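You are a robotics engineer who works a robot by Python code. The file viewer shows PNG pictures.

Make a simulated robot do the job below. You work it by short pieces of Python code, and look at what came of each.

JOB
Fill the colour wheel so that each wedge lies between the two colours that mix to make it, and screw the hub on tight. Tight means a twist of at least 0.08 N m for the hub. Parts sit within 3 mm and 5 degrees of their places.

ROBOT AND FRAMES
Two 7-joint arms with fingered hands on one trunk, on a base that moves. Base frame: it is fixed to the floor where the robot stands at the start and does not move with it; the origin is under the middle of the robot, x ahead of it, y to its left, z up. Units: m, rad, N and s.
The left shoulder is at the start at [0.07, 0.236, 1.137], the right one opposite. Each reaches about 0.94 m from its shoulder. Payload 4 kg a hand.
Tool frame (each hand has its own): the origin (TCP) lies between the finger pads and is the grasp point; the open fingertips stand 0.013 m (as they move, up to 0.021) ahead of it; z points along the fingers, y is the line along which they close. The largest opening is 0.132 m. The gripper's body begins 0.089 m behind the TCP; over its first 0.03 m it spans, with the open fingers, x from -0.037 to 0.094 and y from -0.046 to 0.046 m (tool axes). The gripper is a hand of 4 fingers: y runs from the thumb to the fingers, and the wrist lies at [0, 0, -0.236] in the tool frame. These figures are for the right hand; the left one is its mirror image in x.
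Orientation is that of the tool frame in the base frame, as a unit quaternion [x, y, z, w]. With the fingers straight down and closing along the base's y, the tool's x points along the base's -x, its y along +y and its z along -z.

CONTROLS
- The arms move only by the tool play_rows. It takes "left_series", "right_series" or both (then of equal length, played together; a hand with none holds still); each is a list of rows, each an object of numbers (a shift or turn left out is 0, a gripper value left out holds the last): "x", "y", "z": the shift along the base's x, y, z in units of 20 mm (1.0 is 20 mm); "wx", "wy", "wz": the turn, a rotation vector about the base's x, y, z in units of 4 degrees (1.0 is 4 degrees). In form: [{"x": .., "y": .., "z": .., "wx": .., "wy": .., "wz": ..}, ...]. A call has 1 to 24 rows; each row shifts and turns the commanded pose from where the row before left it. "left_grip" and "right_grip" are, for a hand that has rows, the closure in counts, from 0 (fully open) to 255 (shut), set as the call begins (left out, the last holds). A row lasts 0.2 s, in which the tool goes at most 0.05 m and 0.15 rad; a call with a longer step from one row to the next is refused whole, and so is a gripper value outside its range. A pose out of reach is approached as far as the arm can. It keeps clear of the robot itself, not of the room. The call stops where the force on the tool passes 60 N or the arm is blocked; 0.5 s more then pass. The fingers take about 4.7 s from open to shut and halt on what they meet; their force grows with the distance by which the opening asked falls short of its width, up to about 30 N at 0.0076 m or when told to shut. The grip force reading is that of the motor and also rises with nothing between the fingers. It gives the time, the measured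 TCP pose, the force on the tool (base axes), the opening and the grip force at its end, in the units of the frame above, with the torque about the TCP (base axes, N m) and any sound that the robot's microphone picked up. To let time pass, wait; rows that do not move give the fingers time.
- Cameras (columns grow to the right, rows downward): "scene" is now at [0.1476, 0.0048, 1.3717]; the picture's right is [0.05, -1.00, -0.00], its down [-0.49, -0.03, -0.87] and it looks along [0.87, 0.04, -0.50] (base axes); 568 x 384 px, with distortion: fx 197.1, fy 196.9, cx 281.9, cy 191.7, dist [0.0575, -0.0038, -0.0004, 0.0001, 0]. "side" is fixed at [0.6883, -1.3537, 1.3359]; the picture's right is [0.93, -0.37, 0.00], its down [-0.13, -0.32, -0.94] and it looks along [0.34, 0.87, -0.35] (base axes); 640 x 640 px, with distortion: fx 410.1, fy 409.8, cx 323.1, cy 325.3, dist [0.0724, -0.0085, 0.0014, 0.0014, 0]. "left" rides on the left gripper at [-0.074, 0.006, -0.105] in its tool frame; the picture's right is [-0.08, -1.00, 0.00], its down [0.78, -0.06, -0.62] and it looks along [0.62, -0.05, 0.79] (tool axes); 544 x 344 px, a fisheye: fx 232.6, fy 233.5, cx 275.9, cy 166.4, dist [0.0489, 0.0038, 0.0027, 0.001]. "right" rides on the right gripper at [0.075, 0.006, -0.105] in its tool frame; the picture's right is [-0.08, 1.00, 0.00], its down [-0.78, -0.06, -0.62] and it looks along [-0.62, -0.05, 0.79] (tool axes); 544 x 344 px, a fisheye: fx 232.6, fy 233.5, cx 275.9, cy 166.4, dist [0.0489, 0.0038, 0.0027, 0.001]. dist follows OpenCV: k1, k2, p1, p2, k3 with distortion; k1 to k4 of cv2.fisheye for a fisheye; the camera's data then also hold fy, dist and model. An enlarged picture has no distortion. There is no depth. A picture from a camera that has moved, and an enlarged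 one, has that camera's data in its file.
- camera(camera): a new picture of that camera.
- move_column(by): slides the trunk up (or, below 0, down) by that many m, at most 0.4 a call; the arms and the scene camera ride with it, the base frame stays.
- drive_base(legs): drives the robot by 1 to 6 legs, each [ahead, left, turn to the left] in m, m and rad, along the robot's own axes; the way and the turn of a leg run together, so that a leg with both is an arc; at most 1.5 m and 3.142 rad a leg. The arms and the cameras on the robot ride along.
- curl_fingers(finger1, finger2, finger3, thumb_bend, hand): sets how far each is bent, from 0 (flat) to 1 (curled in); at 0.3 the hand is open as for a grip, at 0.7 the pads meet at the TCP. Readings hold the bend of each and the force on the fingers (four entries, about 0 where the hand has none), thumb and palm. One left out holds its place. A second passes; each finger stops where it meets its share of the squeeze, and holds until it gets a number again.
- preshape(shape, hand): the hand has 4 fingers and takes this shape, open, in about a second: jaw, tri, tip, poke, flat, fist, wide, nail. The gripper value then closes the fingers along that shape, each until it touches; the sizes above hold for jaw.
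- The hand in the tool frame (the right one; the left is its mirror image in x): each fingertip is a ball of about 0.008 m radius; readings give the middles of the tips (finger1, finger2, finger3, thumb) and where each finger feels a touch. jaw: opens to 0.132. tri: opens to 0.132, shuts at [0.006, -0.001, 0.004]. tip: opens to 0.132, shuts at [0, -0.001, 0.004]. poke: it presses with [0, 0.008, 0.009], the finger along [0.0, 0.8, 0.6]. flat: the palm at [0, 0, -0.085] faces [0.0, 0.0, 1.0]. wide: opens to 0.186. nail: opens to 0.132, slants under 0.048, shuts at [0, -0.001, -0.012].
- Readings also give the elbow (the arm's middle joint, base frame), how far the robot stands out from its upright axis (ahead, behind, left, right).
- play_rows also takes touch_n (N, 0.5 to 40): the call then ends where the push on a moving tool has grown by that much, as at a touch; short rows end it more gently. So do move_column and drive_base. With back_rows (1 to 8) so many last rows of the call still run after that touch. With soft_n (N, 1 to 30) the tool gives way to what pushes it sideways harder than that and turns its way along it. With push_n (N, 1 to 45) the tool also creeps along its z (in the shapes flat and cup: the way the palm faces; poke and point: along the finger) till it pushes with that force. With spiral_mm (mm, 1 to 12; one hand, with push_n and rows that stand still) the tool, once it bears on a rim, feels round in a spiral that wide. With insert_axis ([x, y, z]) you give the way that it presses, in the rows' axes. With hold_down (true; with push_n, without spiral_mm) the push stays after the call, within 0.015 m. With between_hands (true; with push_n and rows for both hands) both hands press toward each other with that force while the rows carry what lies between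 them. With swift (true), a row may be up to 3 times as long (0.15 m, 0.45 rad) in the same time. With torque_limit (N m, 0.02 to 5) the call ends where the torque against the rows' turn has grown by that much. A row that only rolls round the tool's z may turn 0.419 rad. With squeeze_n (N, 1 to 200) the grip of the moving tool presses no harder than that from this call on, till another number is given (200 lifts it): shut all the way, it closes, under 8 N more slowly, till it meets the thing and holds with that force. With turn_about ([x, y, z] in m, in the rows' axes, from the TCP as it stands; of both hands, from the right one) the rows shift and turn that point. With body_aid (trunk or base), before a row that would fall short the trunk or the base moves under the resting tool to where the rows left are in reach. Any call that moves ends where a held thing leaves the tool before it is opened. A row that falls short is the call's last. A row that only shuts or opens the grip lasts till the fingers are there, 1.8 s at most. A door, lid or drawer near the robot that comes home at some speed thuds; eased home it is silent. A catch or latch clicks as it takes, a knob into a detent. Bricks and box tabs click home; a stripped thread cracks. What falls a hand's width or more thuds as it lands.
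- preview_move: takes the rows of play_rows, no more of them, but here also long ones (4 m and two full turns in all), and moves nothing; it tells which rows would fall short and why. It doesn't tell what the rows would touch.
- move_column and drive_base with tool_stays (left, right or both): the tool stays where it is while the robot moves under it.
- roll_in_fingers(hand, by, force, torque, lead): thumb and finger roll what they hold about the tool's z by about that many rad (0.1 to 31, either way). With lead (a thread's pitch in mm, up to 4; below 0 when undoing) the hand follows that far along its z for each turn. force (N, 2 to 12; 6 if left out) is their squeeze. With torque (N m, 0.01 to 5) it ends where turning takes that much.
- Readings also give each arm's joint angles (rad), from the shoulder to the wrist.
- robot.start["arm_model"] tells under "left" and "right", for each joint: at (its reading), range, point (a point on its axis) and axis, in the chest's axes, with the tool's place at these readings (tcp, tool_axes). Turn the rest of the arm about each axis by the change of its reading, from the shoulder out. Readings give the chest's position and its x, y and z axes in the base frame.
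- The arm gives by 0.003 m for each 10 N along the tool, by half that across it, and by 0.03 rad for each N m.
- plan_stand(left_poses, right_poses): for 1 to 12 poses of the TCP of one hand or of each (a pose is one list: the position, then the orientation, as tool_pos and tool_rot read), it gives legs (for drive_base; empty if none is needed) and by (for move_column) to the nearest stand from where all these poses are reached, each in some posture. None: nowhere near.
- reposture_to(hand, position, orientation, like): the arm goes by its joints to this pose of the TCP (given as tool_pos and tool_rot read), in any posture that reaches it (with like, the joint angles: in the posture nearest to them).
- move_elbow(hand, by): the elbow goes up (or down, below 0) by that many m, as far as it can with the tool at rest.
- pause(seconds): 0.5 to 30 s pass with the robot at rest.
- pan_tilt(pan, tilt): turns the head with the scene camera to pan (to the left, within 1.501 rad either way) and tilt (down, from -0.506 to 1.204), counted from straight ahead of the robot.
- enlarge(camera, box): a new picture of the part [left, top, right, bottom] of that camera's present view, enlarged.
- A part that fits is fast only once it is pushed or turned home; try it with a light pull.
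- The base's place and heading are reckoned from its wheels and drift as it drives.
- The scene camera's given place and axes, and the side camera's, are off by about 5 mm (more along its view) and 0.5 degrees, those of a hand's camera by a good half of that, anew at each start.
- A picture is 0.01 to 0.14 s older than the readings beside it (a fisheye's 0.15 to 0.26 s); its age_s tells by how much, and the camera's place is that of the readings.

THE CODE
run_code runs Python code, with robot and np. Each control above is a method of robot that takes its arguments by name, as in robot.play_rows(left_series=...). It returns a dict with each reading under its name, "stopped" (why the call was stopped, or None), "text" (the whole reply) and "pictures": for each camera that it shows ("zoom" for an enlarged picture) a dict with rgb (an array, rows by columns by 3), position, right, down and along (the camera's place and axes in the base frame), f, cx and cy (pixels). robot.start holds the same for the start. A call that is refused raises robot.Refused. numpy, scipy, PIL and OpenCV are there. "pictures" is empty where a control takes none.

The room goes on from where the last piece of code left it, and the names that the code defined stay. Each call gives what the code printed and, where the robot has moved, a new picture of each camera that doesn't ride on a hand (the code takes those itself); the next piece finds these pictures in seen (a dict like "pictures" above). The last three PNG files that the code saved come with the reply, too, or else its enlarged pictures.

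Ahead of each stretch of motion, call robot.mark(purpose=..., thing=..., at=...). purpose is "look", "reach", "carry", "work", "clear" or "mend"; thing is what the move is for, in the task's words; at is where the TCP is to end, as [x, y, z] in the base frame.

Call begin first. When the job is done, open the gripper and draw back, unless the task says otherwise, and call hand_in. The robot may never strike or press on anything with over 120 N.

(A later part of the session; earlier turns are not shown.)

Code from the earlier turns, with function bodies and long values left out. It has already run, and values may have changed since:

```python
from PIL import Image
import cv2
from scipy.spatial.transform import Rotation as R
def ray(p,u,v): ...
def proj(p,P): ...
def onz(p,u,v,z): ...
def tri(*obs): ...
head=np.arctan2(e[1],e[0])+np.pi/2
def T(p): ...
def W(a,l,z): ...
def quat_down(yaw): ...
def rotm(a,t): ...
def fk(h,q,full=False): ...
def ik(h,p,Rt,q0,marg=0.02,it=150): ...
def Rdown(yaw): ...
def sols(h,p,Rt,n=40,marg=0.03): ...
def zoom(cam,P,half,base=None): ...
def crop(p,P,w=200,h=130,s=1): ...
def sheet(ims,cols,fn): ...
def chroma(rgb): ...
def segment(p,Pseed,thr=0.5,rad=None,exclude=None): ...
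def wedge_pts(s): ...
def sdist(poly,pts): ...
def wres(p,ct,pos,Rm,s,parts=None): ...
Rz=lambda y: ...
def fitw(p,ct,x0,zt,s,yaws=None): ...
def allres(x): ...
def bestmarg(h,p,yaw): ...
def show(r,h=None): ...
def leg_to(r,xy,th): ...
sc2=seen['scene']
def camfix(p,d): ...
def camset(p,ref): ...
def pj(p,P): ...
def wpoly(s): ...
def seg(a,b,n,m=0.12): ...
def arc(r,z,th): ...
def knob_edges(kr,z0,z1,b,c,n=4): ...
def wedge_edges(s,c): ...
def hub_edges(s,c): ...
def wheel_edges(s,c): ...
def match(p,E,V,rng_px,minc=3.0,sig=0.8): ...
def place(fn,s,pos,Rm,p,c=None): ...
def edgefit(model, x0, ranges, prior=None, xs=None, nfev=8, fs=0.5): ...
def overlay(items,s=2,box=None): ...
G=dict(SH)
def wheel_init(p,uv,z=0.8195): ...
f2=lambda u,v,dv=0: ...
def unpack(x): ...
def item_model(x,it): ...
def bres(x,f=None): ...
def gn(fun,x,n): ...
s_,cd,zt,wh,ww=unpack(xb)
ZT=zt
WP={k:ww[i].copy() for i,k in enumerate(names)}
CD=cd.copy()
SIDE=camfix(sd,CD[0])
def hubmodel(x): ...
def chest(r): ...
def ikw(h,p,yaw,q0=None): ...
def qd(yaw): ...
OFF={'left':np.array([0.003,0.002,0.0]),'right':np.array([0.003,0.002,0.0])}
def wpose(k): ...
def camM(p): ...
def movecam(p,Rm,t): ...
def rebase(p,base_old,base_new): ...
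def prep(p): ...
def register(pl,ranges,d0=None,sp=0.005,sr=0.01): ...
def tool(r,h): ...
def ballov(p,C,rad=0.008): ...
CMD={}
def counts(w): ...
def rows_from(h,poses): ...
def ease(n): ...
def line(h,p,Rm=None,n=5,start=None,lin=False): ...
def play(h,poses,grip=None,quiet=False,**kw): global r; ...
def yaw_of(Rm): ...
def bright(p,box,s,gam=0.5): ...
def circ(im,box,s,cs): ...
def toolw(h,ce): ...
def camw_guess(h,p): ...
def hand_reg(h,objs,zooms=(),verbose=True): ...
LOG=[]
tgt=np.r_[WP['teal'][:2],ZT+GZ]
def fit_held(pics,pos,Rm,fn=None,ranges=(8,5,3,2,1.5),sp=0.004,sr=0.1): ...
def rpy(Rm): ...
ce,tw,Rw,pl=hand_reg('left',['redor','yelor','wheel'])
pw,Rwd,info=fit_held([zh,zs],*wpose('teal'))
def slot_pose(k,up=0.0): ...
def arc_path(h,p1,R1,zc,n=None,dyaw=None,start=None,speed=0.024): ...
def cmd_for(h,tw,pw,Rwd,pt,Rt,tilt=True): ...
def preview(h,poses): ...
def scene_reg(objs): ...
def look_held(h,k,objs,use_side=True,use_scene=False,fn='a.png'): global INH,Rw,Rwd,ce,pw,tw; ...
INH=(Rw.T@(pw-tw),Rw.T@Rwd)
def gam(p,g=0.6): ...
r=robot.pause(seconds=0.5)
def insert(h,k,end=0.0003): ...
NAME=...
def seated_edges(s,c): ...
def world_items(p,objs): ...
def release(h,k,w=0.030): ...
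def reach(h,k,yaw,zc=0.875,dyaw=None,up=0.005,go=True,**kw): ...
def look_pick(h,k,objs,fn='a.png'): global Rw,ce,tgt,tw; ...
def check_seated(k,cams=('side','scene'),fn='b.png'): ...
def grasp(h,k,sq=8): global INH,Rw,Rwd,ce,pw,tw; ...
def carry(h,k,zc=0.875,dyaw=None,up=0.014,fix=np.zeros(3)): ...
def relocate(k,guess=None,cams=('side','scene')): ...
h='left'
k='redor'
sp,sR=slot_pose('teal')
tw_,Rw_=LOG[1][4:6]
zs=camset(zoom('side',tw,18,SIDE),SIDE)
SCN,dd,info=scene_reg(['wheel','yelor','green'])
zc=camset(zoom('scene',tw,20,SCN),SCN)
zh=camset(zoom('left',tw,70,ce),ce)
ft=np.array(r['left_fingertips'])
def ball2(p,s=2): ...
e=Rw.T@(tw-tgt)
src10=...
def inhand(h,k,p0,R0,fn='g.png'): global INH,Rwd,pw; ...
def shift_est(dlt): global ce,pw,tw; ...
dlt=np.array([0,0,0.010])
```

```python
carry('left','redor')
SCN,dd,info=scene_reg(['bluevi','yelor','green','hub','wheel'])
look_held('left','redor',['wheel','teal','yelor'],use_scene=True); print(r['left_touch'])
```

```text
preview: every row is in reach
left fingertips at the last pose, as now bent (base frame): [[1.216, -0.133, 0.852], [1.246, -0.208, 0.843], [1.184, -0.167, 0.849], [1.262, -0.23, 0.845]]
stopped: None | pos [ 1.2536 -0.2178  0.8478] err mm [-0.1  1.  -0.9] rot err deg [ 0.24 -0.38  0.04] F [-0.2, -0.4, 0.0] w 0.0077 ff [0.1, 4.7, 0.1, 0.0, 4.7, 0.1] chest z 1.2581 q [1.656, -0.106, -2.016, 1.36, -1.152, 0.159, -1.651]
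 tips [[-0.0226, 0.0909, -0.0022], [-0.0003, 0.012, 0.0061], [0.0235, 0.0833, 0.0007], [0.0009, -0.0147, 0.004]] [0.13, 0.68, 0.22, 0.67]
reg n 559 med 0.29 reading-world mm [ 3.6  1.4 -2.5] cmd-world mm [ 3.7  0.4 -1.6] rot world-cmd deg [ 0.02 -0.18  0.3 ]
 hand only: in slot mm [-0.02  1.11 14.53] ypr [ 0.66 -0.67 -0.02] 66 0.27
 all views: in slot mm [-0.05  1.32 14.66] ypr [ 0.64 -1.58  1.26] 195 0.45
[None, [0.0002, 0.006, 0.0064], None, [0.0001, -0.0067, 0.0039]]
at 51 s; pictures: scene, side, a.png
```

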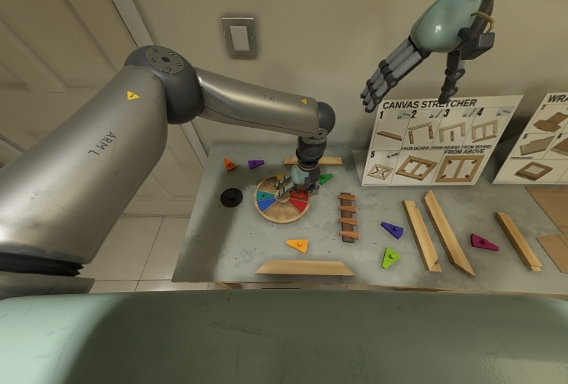

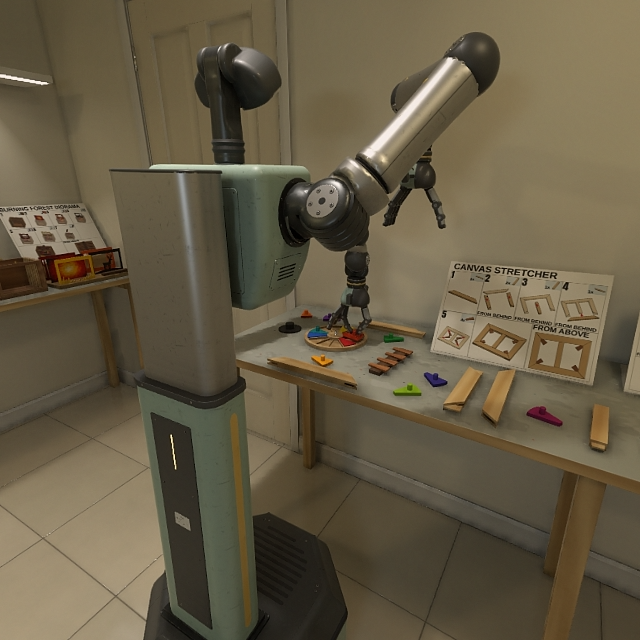

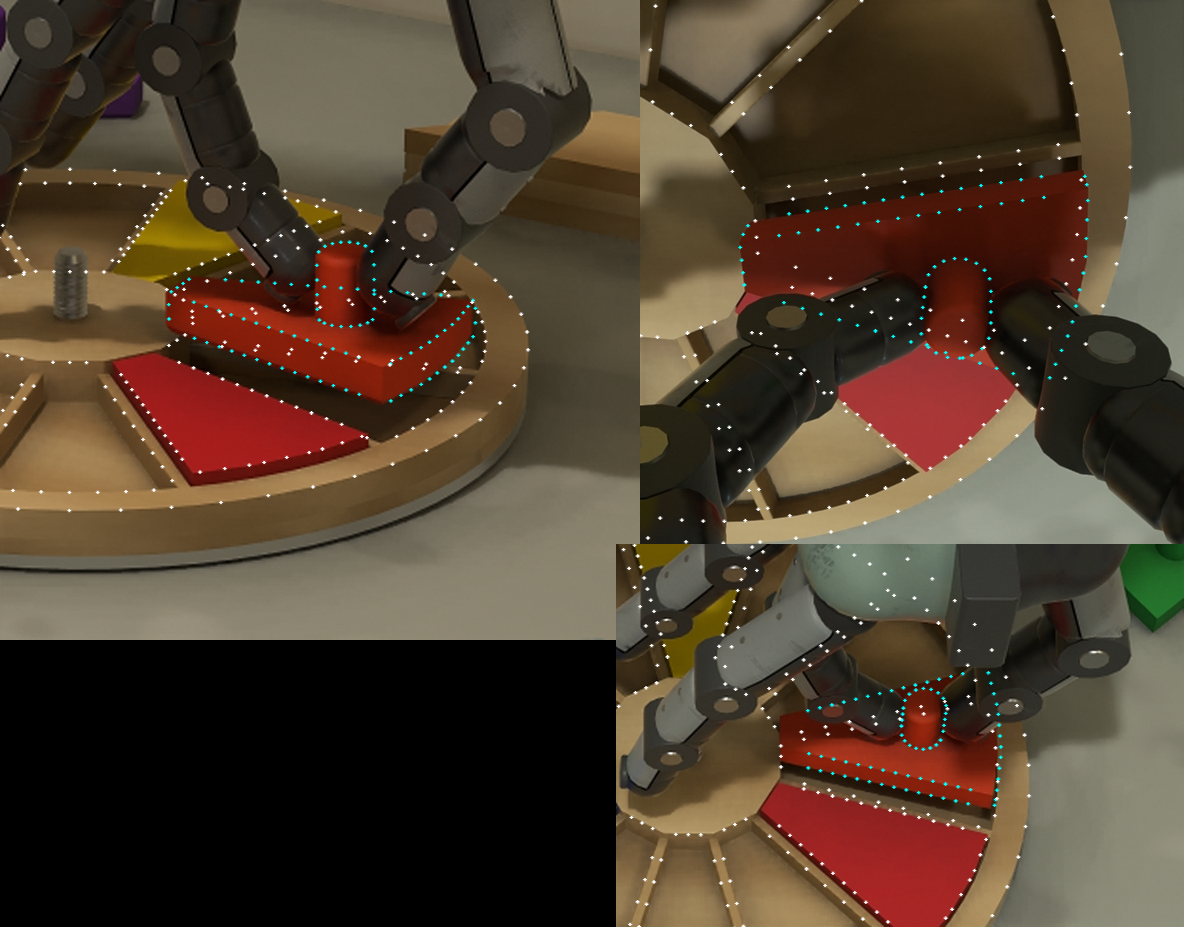

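```python
def look_in(h,k,objs,cams=('side',),fn='a.png'):
    global ce,tw,Rw,pw,Rwd
    sp,sR=slot_pose(k); ce,tw,Rw,pl=hand_reg(h,objs,[(sp+[0,0,0.01],130,['wheel'])])
    pw,Rwd=tw+Rw@INH[0],Rw@INH[1]; print(' by hand pose: in slot mm',(sR.T@(pw-sp)*1000).round(2),'ypr',rpy(sR.T@Rwd)); c=pw+Rwd@[-0.008,0,0.008]
    zh=camset(zoom(h,c,80,ce),ce); zs=camset(zoom('side',c,22,SIDE),SIDE); pics=[zh]+([zs] if 'side' in cams else [])
    pw,Rwd,info=fit_held(pics,pw,Rwd,fn=seated_edges); v=sR.T@(pw-sp)*1000; a=rpy(sR.T@Rwd); print(' seen: in slot mm',v.round(2),'ypr',a,info['n'],round(info['med'],2))
    sheet([overlay([(gam(p,0.75),*place(seated_edges,G,pw,Rwd,p))],1) for p in (zs,zh)],2,fn)
    return r['stopped'] is None and v[2]<1.8 and np.abs(a).max()<2.5 and info['n']>40
insert('left','redor')
print(look_in('left','redor',['wheel','teal','yelor']))
X,e=tri((SIDE,345,212),(camfix(sc2,CD[3]),239,37)); print('switch',T(X),X[2],e)
print('table back edge',T(onz(camfix(sc2,CD[3]),213,143,ZT)),'orange',T(np.r_[WP['orange'][:2],0]))
```

```text
stopped: stopped in row 8 (left hand): the force on the tool changed by as much as was asked; the commanded pose now lies on the row's line, as far along as the tool got | pos [ 1.2538 -0.2191  0.8401] err mm [0.3 0.7 5.8] rot err deg [0.16 0.35 0.13] F [1.1, -0.5, 1.0] w 0.0072 ff [0.0, 5.0, 0.0, 0.1, 5.6, 0.0] chest z 1.2581 q [1.639, -0.154, -2.04, 1.285, -1.169, 0.204, -1.689]
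mean F None
reg n 564 med 0.26 reading-world mm [ 4.5  0.9 -0.5] cmd-world mm [ 4.5  0.9 -0.5] rot world-cmd deg [-0.09 -0.05  0.13]
 by hand pose: in slot mm [-0.65 -0.4   4.96] ypr [-0.04  0.32 -0.36]
 seen: in slot mm [-1.53 -0.21  4.83] ypr [-0.01  6.39 -0.17] 101 0.21
False
switch [ 0.5773 -0.1971] 1.1968184023179247 [np.float64(0.0006019121864640086), np.float64(0.0006019121864642664)]
table back edge [ 0.5712 -0.0089] orange [ 0.4404 -0.1042]
at 53 s; pictures: scene, side, a.png
```

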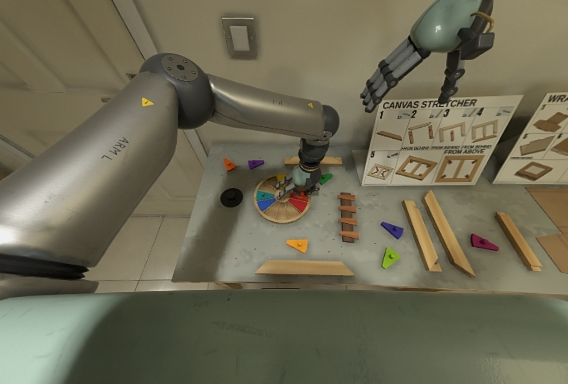

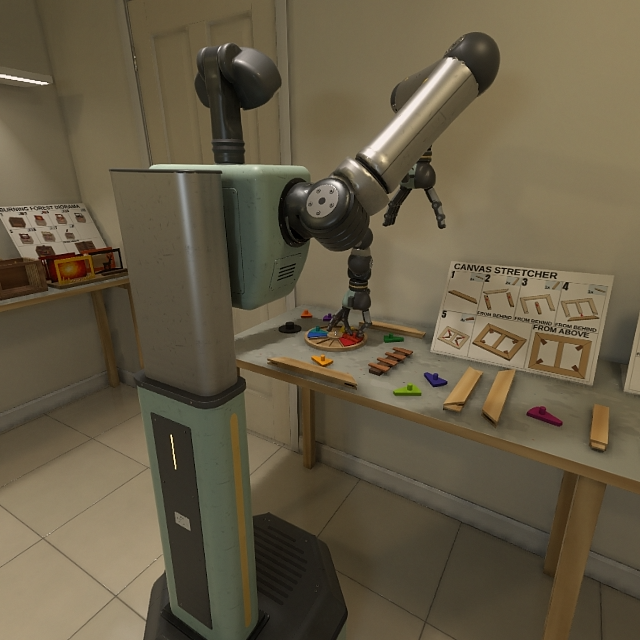

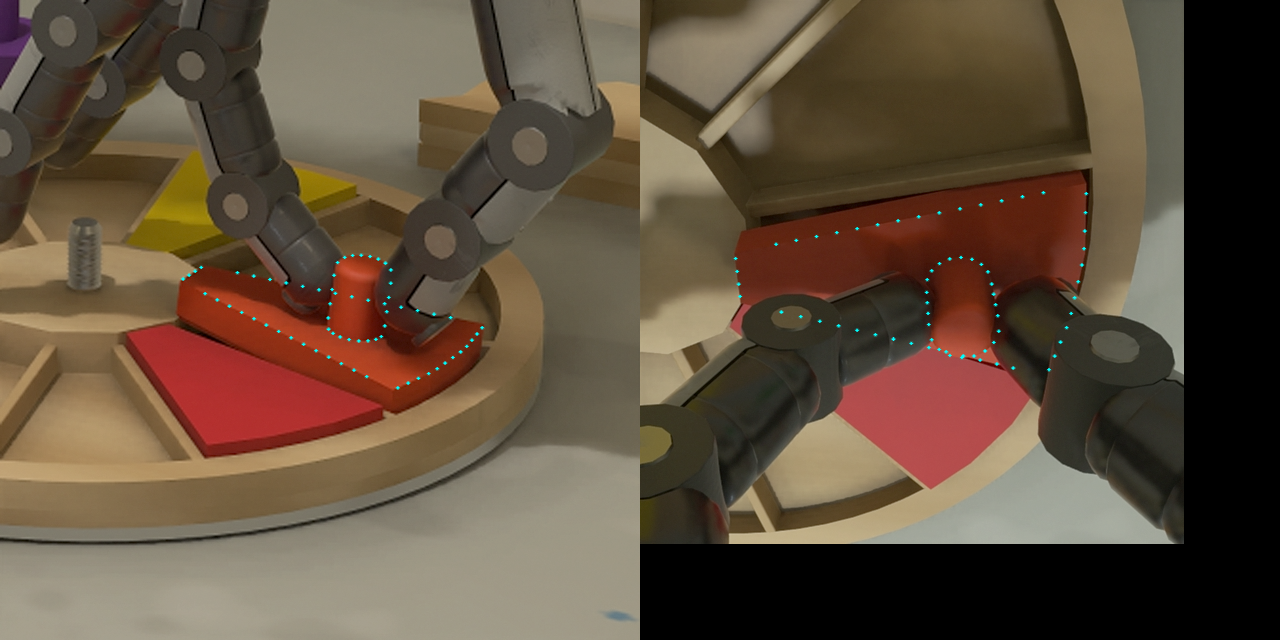

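```python
CMD[h]=(np.array([1.2535,-0.2198,tw[2]-0.0016]),R.from_rotvec(-np.radians([0.16,0.35,0.13])).as_matrix()@CMD[h][1])
def play(h,poses,grip=None,quiet=False,**kw):
    global r
    a={h+'_series':rows_from(h,poses)}
    if grip is not None: a[h+'_grip']=grip
    r=robot.play_rows(**a,**kw); tp,tR=tool(r,h)
    if not quiet or r['stopped']:
        print('stopped:',r['stopped'],'| pos',tp,'err mm',((tp-poses[-1][0])*1000).round(1),'rot err',np.degrees(R.from_matrix(tR@poses[-1][1].T).as_rotvec()).round(2),'F',r.get(h+'_mean force') or r[h+'_wrist_force'],'w',r[h+'_grip_width'],'ff',r[h+'_finger forces'],'q',r[h+'_joint angles'],{k:v for k,v in r.items() if 'sound' in k or 'heard' in k} or '')
    if r['stopped'] is None: CMD[h]=poses[-1]
    elif "row's line" in r['stopped']:
        P=[CMD[h]]+list(poses); best=None
        for (a0,R0),(a1,R1) in zip(P[:-1],P[1:]):
            s=np.clip((tp-a0)@(a1-a0)/max(1e-12,(a1-a0)@(a1-a0)),0,1); q=a0+s*(a1-a0)
            if best is None or np.linalg.norm(q-tp)<best[0]: best=(np.linalg.norm(q-tp),q,R1)
        CMD[h]=best[1:]
    else: CMD[h]=(tp,tR)
    return r
sp,sR=slot_pose(k)
p1=CMD[h][0]+sR@[0.0016,0.0002,0.0]; path=line(h,p1,n=2,lin=True); path+=line(h,p1+sR@[-0.0006,0,-0.0048],n=5,start=path[-1],lin=True); path+=[path[-1]]*2
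play(h,path,touch_n=3)
print(look_in('left','redor',['wheel','teal','yelor']))
```

```text
stopped: None | pos [ 1.2533 -0.2198  0.8348] err mm [-1.   0.7  0.6] rot err [0.05 0.31 0.13] F [-0.56, 0.19, 0.84] w 0.0069 ff [0.1, 5.1, 0.0, 0.1, 5.1, 0.1] q [1.63, -0.157, -2.047, 1.274, -1.164, 0.201, -1.693] 
reg n 569 med 0.29 reading-world mm [ 3.7  0.1 -1.3] cmd-world mm [ 4.7 -0.6 -1.8] rot world-cmd deg [0.01 0.24 0.22]
 by hand pose: in slot mm [-0.53 -0.11  0.38] ypr [-0.08  0.24 -0.35]
 seen: in slot mm [-0.79 -0.72 -0.13] ypr [-0.78  0.34 -2.  ] 84 0.31
True
at 55 s; pictures: scene, side, a.png
```

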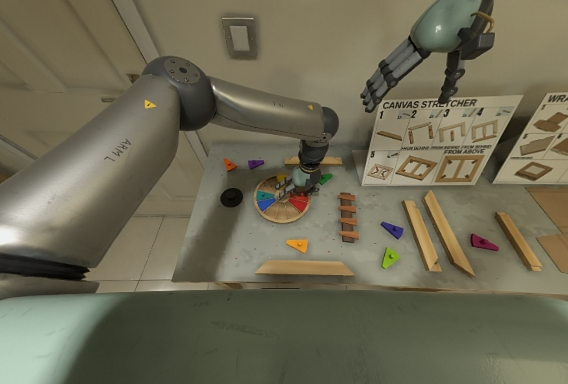

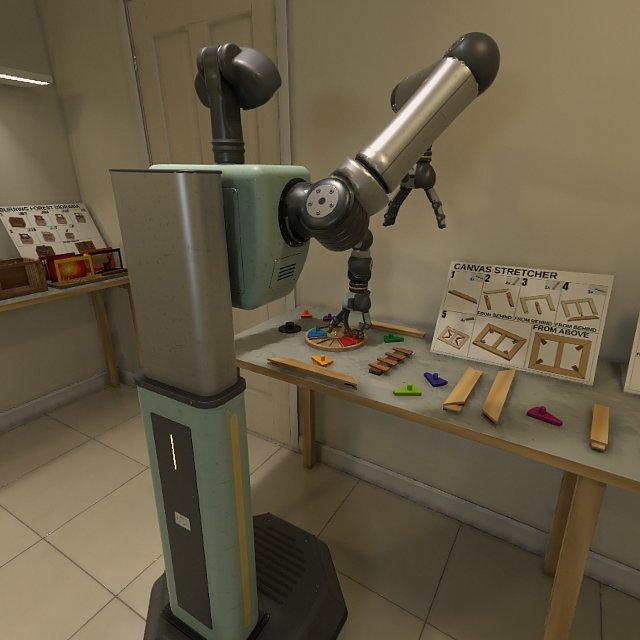

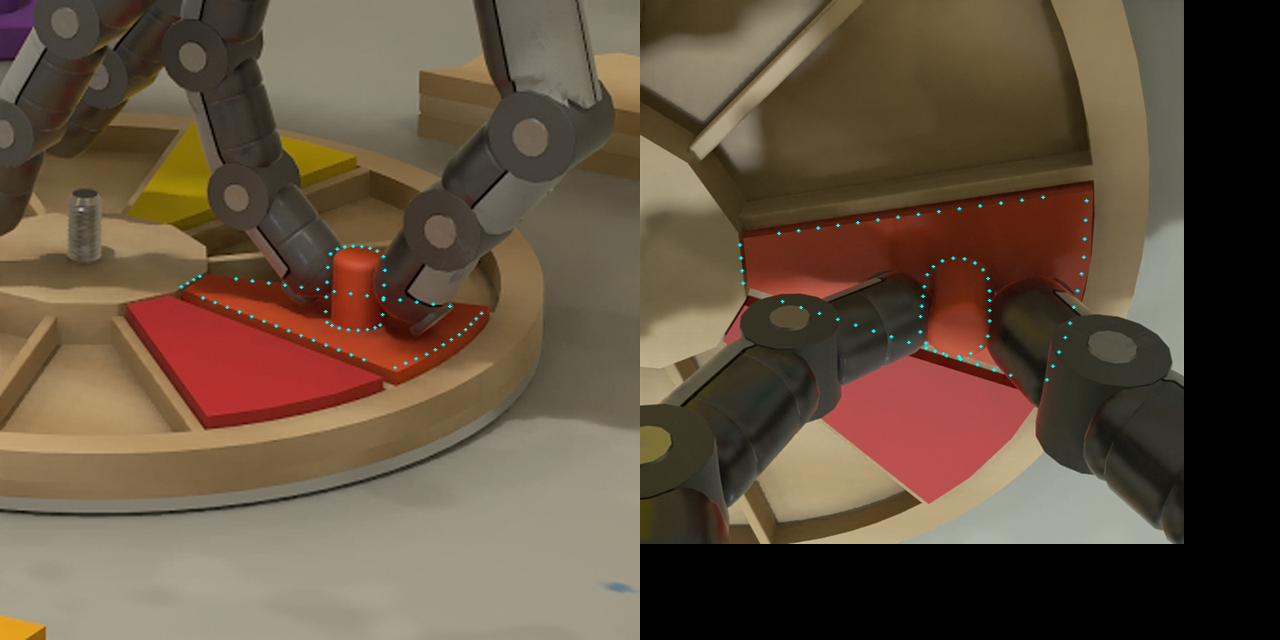

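```python
OFF['left']=np.array([0.0042,0.0006,-0.0012])
release('left','redor',w=0.027)
reach('left','orange',head+np.radians(-20),up=0.004)
look_pick('left','orange',['wheel','violet','hub','teal'])
SCN,dd,info=scene_reg(['wheel','yelor','green']); check_seated('redor')
```

```text
stopped: None | pos [ 1.2534 -0.2198  0.8347] err mm [-0.9  0.7  0.5] rot err [0.16 0.35 0.13] F [-0.08, -0.17, 0.24] w 0.0273 ff [0.0, 0.1, 0.1, 0.0, 0.0, 0.0] q [1.63, -0.157, -2.047, 1.274, -1.164, 0.201, -1.693] 
preview: every row is in reach
left fingertips at the last pose, as now bent (base frame): [[1.191, 0.206, 0.837], [1.191, 0.129, 0.825], [1.147, 0.192, 0.836], [1.204, 0.086, 0.827]]
stopped: None | pos [1.1979 0.1061 0.8308] err mm [-0.1 -0.9  0.5] rot err [-0.16  0.32  0.07] F [0.39, 0.13, -0.1] w 0.0273 ff [0.0, 0.0, 0.0, 0.1, 0.1, 0.1] q [1.682, 0.274, -2.334, 1.052, -0.953, 0.438, -2.621] 
reg n 663 med 0.27 reading-world mm [ 4.2 -0.4 -1.1] cmd-world mm [ 4.3  0.5 -1.6] rot world-cmd deg [-0.38  0.32  0.12]
pinch-knob in tool mm [ 0.05  0.13 -4.44]
redor in slot mm [ 0.17  0.52 -0.2 ] ypr [-0.24  0.2   0.07] 129 0.2
at 62 s; pictures: scene, side, a.png, b.png
```

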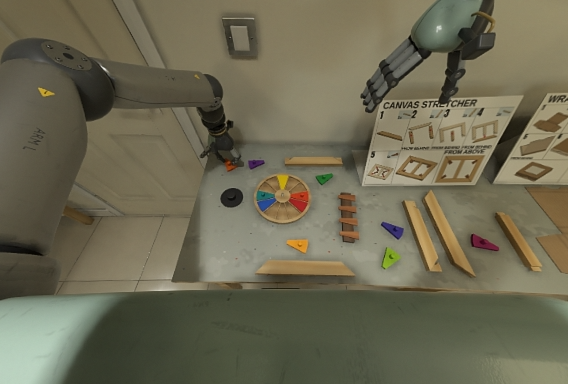

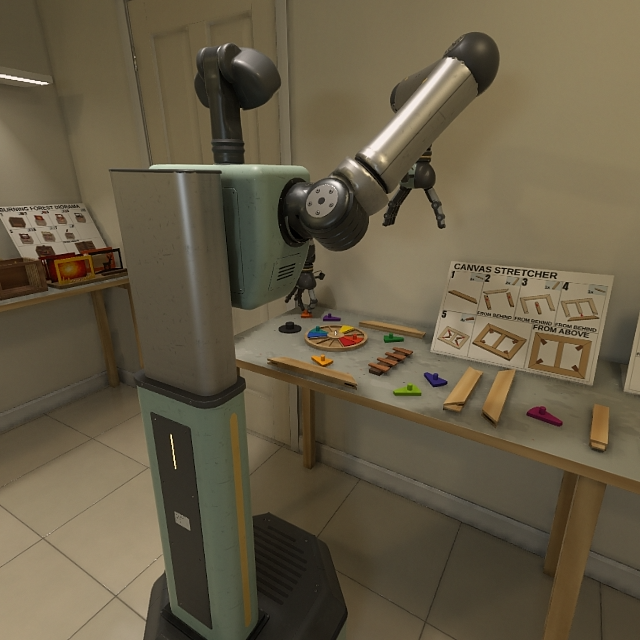

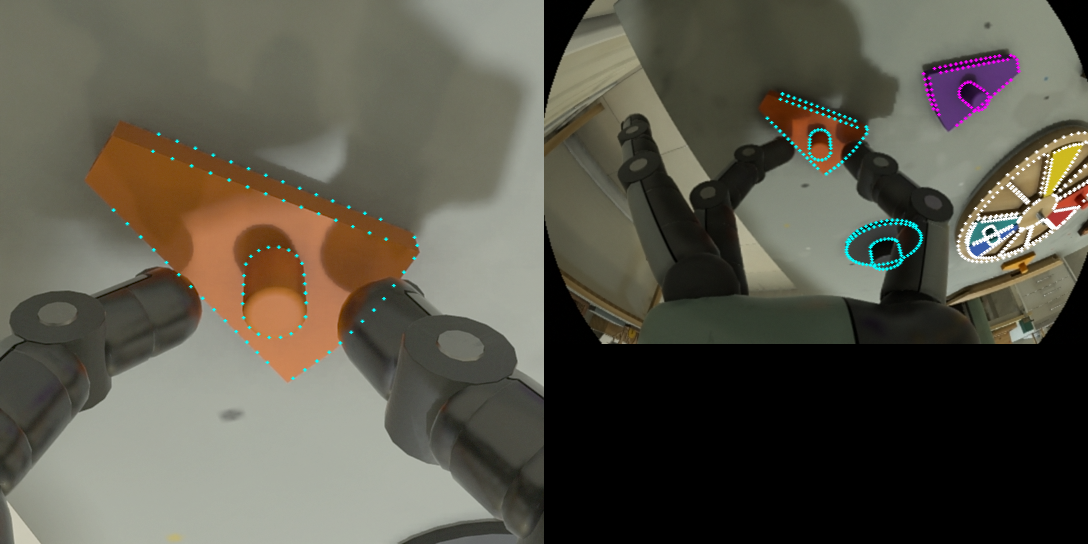

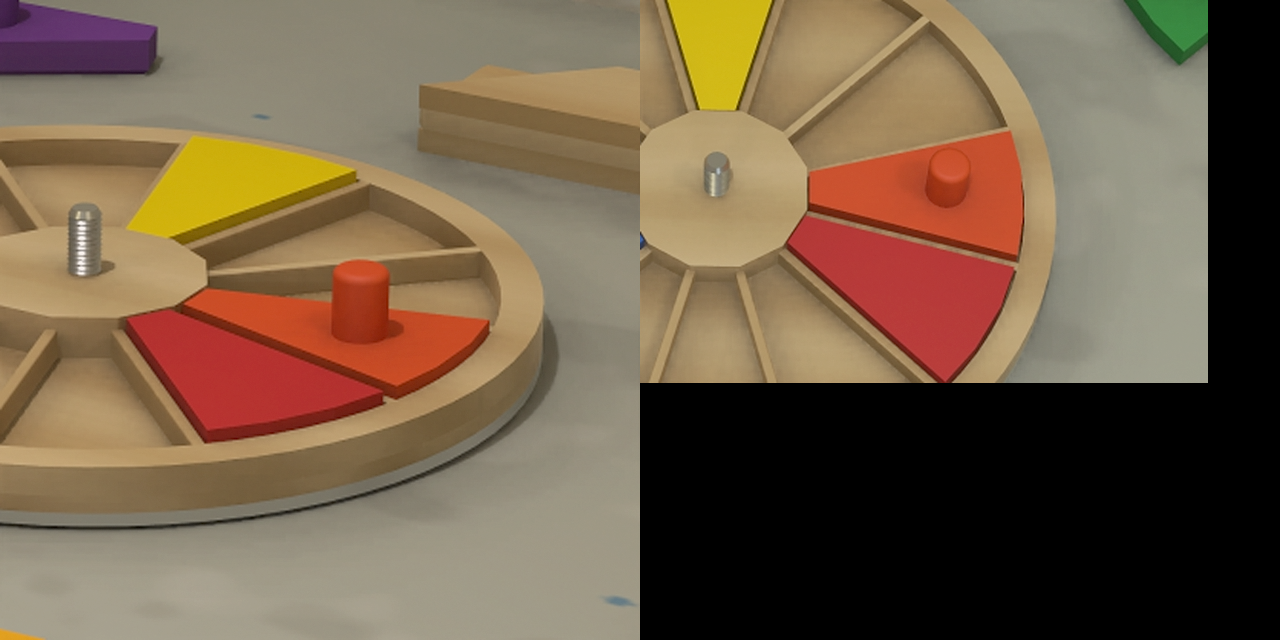

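```python
src11=r'''
def check_seated(k,cams=('side','scene'),fn='b.png'):
    sp,sR=slot_pose(k); c=sp+sR@[-0.008,0,0.01]; pics=[]
    if 'side' in cams: pics.append(camset(zoom('side',c,22,SIDE),SIDE))
    if 'scene' in cams: pics.append(camset(zoom('scene',c,24,SCN),SCN))
    p1,R1,i1=fit_held(pics,sp,sR,fn=seated_edges,ranges=(5,3,2,1.5)); print(k,'in slot mm',(sR.T@(p1-sp)*1000).round(2),'ypr',rpy(sR.T@R1),i1['n'],round(i1['med'],2))
    if i1['med']<0.3 and len(pics)==2: WP[k]=np.r_[p1[:2],np.radians(rpy(R1)[0]),sp[2]]
    if fn: sheet([Image.fromarray(gam(p,0.75)['rgb']) for p in pics],2,fn)
def grasp(h,k,objs,sq=5):
    for i in range(3):
        dlt=tgt-tw; p1=CMD[h][0]+dlt
        play(h,line(h,p1,n=2 if i==0 else 1,lin=True)+line(h,p1,n=1)*2,grip=counts(0.021),quiet=True)
        look_pick(h,k,objs); e=Rw.T@(tw-tgt)
        if abs(e[0])<0.0005 and abs(e[1])<0.0015 and abs(e[2])<0.001: break
    else: raise Exception('not centred')
    play(h,[CMD[h]],grip=255,squeeze_n=sq); kx,info=inhand(h,k,*wpose(k),fn=None); f=r[h+'_finger forces']
    ok=f[1]>2.5 and f[4]>2.5 and abs(kx[0])<1.2 and abs(r[h+'_touch'][1][0]+r[h+'_touch'][3][0])<0.002 and info['n']>40
    if not ok: inhand(h,k,*wpose(k)); raise Exception('doubtful hold')
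def insert(h,k,end=0.0003,out=0.0003):
    sp,sR=slot_pose(k); p1,R1=cmd_for(h,tw,pw,Rwd,sp,sR)
    path=line(h,p1+sR@[out+0.0004,0,0.0098],R1,3,lin=True); path+=line(h,p1+sR@[out+0.0004,0,0.0083],R1,1,start=path[-1])
    path+=line(h,p1+sR@[out-0.0002,0,0.0068],R1,1,start=path[-1]); path+=line(h,p1+sR@[out-0.0002,0,end],R1,5,start=path[-1],lin=True); path+=[path[-1]]*2
    play(h,path,touch_n=2.5)
'''
exec(src11)
check_seated('redor',fn=None); check_seated('teal',fn=None)
k='orange'
grasp(h,k,['wheel','violet','hub','teal'])
carry(h,k)
SCN,dd,info=scene_reg(['bluevi','yelor','hub','wheel'])
look_held(h,k,['wheel','teal','redor','green'],use_scene=False)
```

```text
redor in slot mm [ 0.17  0.52 -0.2 ] ypr [-0.25  0.2   0.07] 129 0.19
teal in slot mm [ 0.48  0.27 -0.01] ypr [-0.21  0.11  0.03] 127 0.14
reg n 644 med 0.29 reading-world mm [ 4.3  0.6 -1.1] cmd-world mm [ 4.8  0.2 -1.6] rot world-cmd deg [-0.38  0.35  0.13]
pinch-knob in tool mm [0.41 0.44 0.02]
stopped: None | pos [1.1976 0.1073 0.8262] err mm [-0.4  0.5  0.4] rot err [-0.16  0.32  0.07] F [-0.04, 0.1, 0.36] w 0.0094 ff [0.0, 4.6, 0.0, 0.1, 4.5, 0.1] q [1.674, 0.272, -2.335, 1.047, -0.948, 0.435, -2.621] 
 knob(19mm) in tool [-0.21  0.26  4.59] ypr change [ 0.9  -0.69  0.71] 63 0.25 touch [None, [0.0001, 0.0063, 0.0056], None, [-0.0005, -0.0054, 0.0039]] [0.09, 0.68, 0.08, 0.67] 63.9
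preview: every row is in reach
left fingertips at the last pose, as now bent (base frame): [[1.18, -0.181, 0.855], [1.265, -0.192, 0.843], [1.186, -0.227, 0.855], [1.291, -0.188, 0.844]]
stopped: None | pos [ 1.2766 -0.1901  0.8489] err mm [-1.1  0.4  1.2] rot err [-0.11  0.1  -0.09] F [0.36, 0.05, -0.67] w 0.009 ff [0.0, 4.5, 0.0, 0.1, 4.5, 0.0] q [1.62, -0.113, -1.983, 1.182, -1.206, 0.213, -0.757] 
 tips [[-0.0231, 0.085, 0.0005], [0.0004, 0.0114, 0.0053], [0.0231, 0.0909, -0.0025], [0.0001, -0.0136, 0.0031]] [0.19, 0.68, 0.12, 0.67]
reg n 486 med 0.30 reading-world mm [ 3.5  0.4 -0.8] cmd-world mm [ 4.7 -0.  -2. ] rot world-cmd deg [-0.19  0.07  0.05]
 hand only: in slot mm [-0.19  0.05 14.36] ypr [-0.13  0.21 -0.64] 69 0.26
 all views: in slot mm [-0.24 -0.03 14.17] ypr [-0.08  0.15 -0.51] 125 0.33
at 69 s; pictures: scene, side, a.png
```

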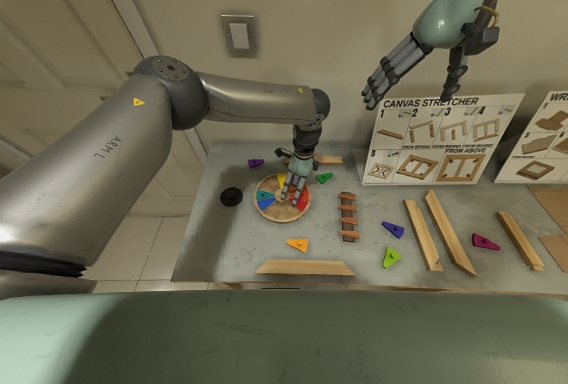

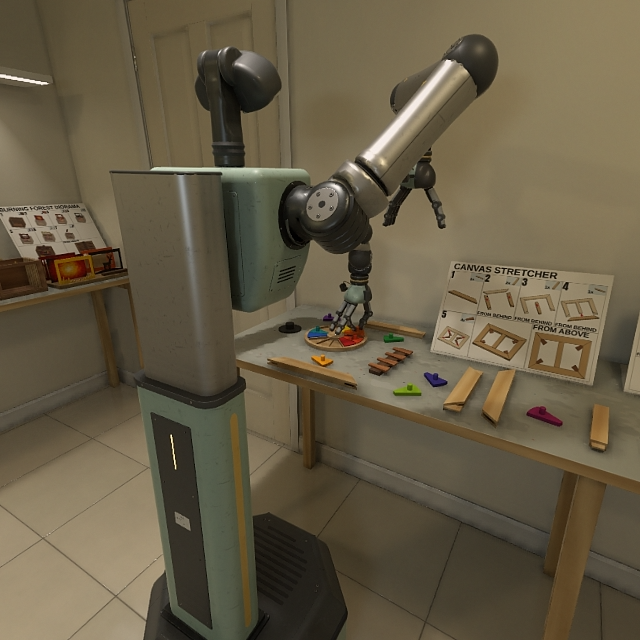

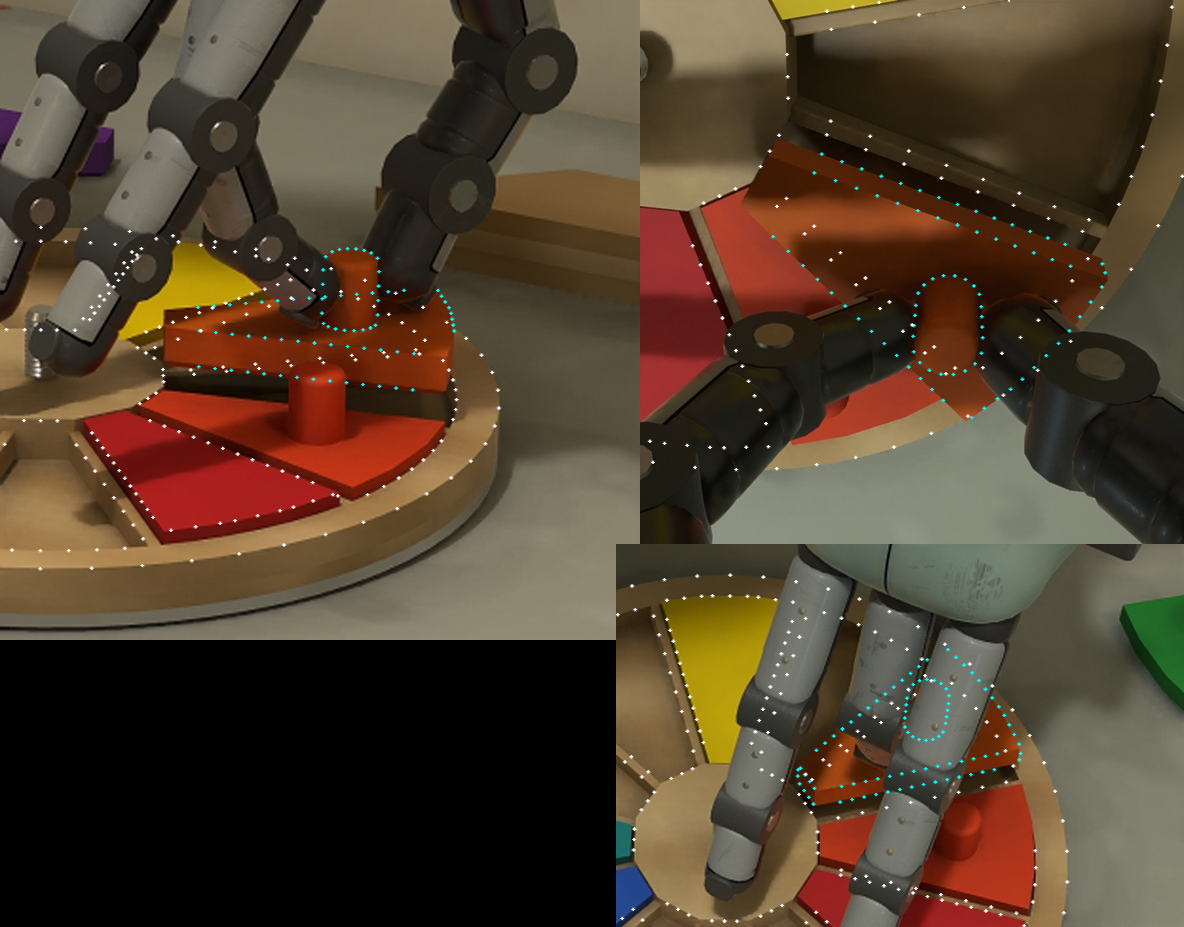

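```python
insert(h,k)
ok=look_in(h,k,['wheel','teal','redor','green'],fn='c.png'); print(ok,r['chest position'])
if ok:
    OFF['left']=np.array([0.0046,0.0003,-0.0016])
    release(h,k,w=0.027); k='violet'
    reach(h,k,WP[k][2]-np.pi/2,up=0.004)
    look_pick(h,k,['wheel','hub','teal'])
    SCN,dd,info=scene_reg(['wheel','yelor','green']); check_seated('orange')
```

```text
stopped: None | pos [ 1.2763 -0.1917  0.8338] err mm [-1.6 -0.9 -0. ] rot err [-0.17  0.15 -0.26] F [0.17, -0.26, 0.45] w 0.009 ff [0.0, 4.6, 0.0, 0.1, 4.5, 0.0] q [1.595, -0.122, -1.998, 1.164, -1.187, 0.194, -0.761] 
reg n 481 med 0.29 reading-world mm [ 2.4 -1.  -1.3] cmd-world mm [ 4.  -0.1 -1.3] rot world-cmd deg [-0.29  0.12 -0.06]
 by hand pose: in slot mm [ 0.69  0.26 -0.44] ypr [-0.11  0.01 -0.11]
 seen: in slot mm [0.5  0.46 0.02] ypr [-0.09  0.05 -0.03] 90 0.21
True [0.8109, -0.4636, 1.2529]
stopped: None | pos [ 1.2763 -0.1916  0.8339] err mm [-1.6 -0.8  0.1] rot err [-0.17  0.15 -0.17] F [0.2, 0.06, 0.02] w 0.0247 ff [0.1, 0.0, 0.0, 0.0, 0.0, 0.1] q [1.595, -0.122, -1.998, 1.164, -1.187, 0.194, -0.759] 
preview: every row is in reach
left fingertips at the last pose, as now bent (base frame): [[1.197, 0.11, 0.841], [1.25, 0.045, 0.824], [1.172, 0.072, 0.84], [1.286, 0.019, 0.826]]
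stopped: None | pos [1.2679 0.0344 0.8295] err mm [-0.2  2.3 -0.4] rot err [ 0.    0.   -0.19] F [0.15, 0.3, 0.0] w 0.0247 ff [0.0, 0.0, 0.0, 0.0, 0.0, 0.0] q [1.613, 0.061, -2.241, 0.86, -1.056, 0.447, -1.941] 
reg n 487 med 0.34 reading-world mm [ 4.   0.1 -1.8] cmd-world mm [ 4.2 -2.2 -1.4] rot world-cmd deg [-0.49  0.11  0.09]
pinch-knob in tool mm [-2.24  1.12 -3.86]
orange in slot mm [ 0.39  0.58 -0.06] ypr [-0.03  0.04  0.08] 120 0.18
at 77 s; pictures: scene, side, c.png, a.png, b.png
```

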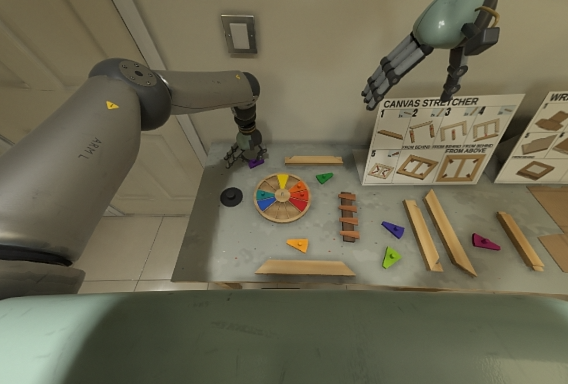

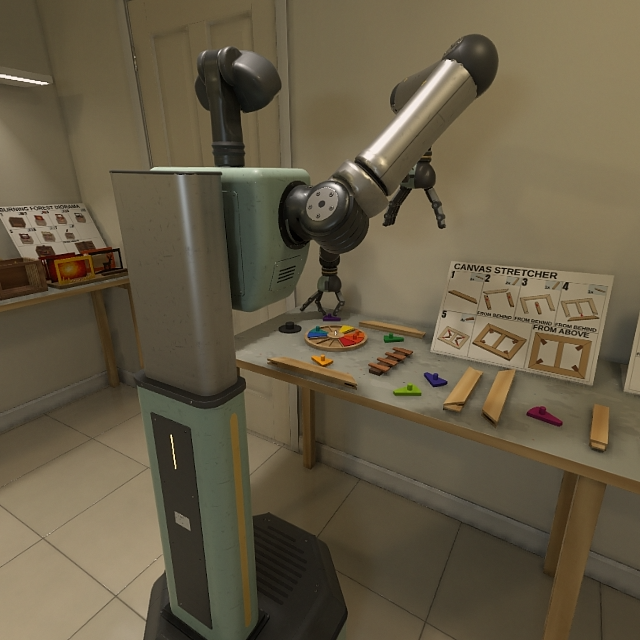

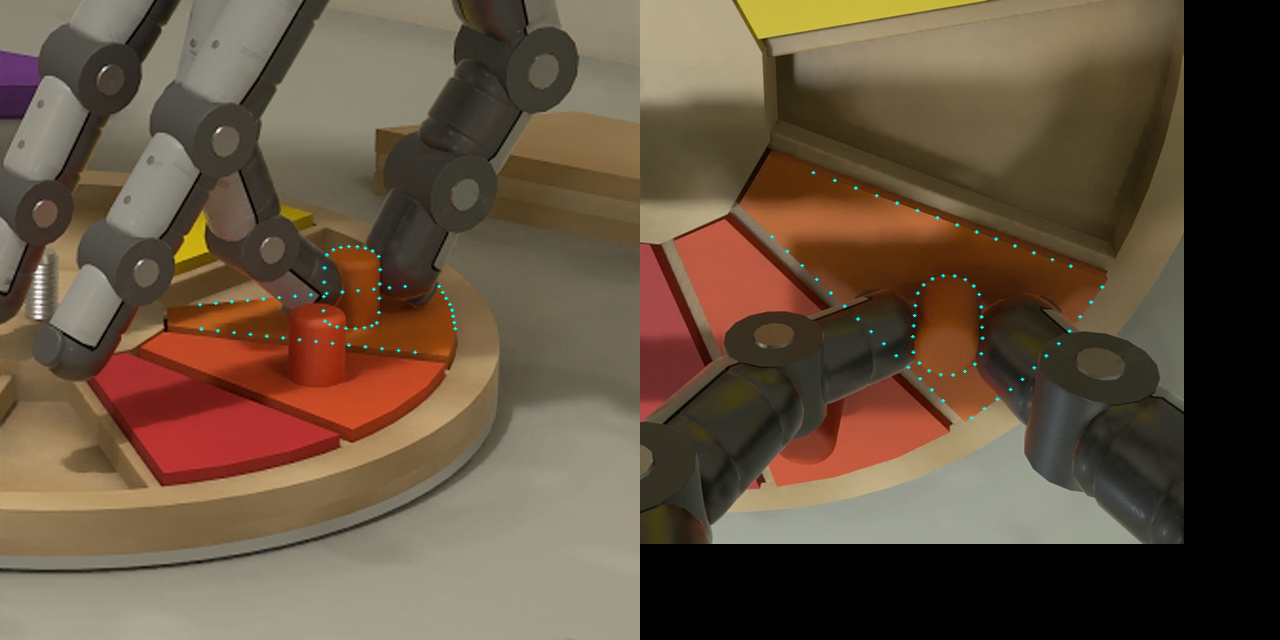

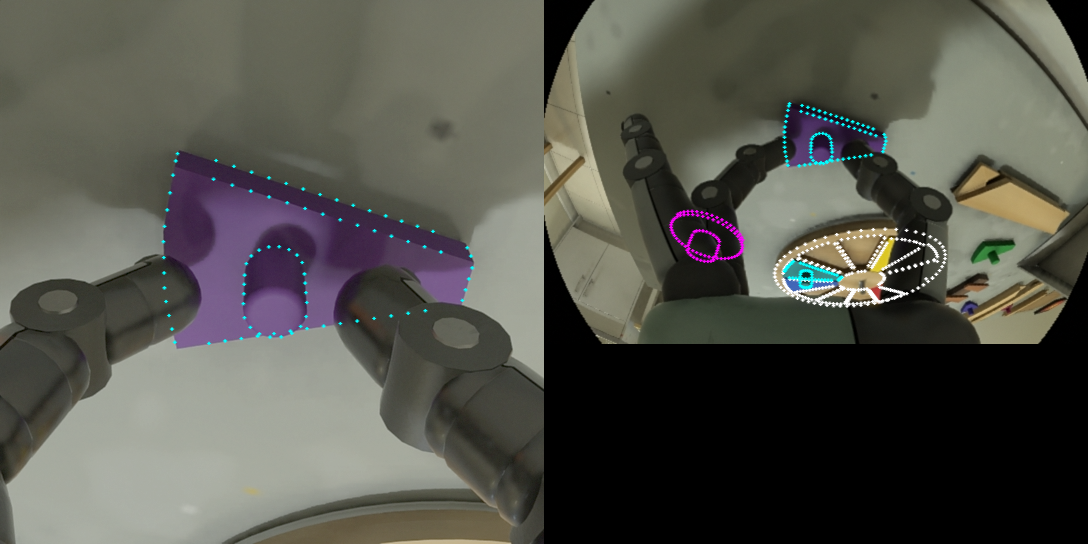

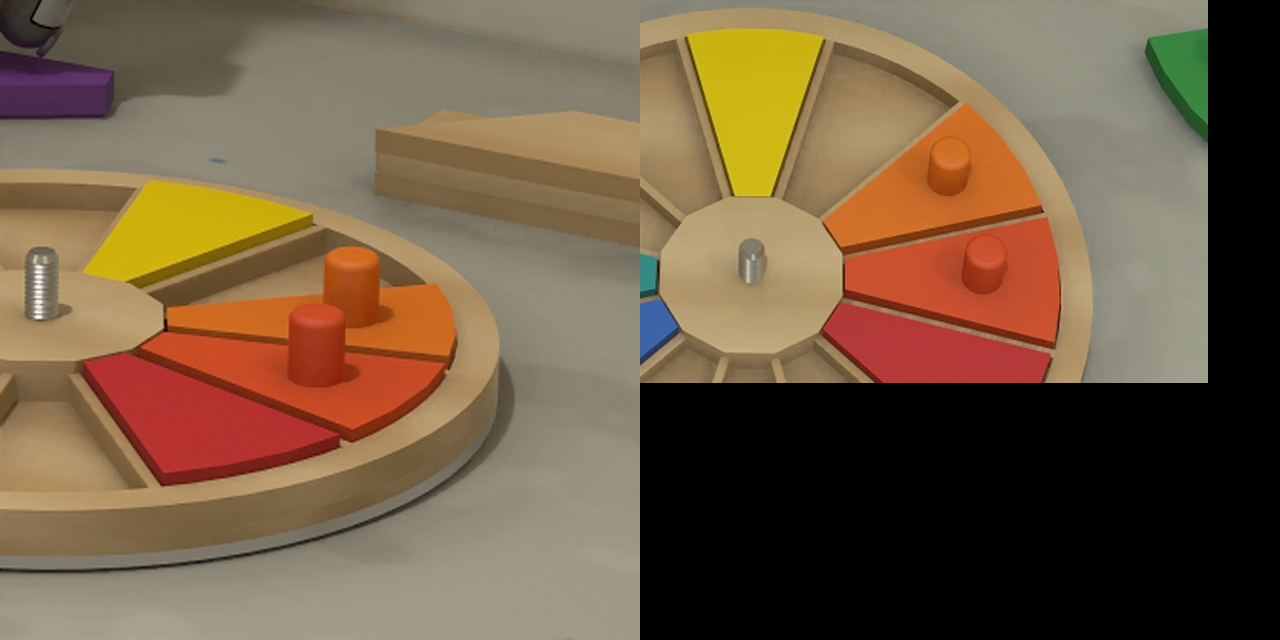

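```python
grasp(h,k,['wheel','teal'])
cur=CMD[h][0]-tw
carry(h,k,fix=(np.array([0.0044,0.0005,-0.0014])-cur)*0.7)
SCN,dd,info=scene_reg(['bluevi','green','hub','wheel'])
look_held(h,k,['wheel','redor','orange','teal'],use_scene=False)
```

```text
reg n 445 med 0.34 reading-world mm [ 4.3  0.3 -1.1] cmd-world mm [ 4.1 -0.4 -0.4] rot world-cmd deg [-0.42  0.06  0.17]
pinch-knob in tool mm [ 1.45 -1.13  1.08]
reg n 447 med 0.34 reading-world mm [ 3.8  0.6 -1. ] cmd-world mm [ 4.  -1.6 -0.5] rot world-cmd deg [-0.36  0.11  0.2 ]
pinch-knob in tool mm [-1.07  0.55 -0.09]
reg n 459 med 0.33 reading-world mm [ 3.5  0.5 -0.2] cmd-world mm [ 4.4 -0.8 -0.5] rot world-cmd deg [-0.39  0.11  0.14]
pinch-knob in tool mm [ 0.9  -0.04  0.  ]
Traceback (most recent call last):
  File "code40", line 2, in <module>
    grasp(h,k,['wheel','teal'])
    ~~~~~^^^^^^^^^^^^^^^^^^^^^^
Exception: not centred
at 79 s; pictures: scene, side, a.png
```

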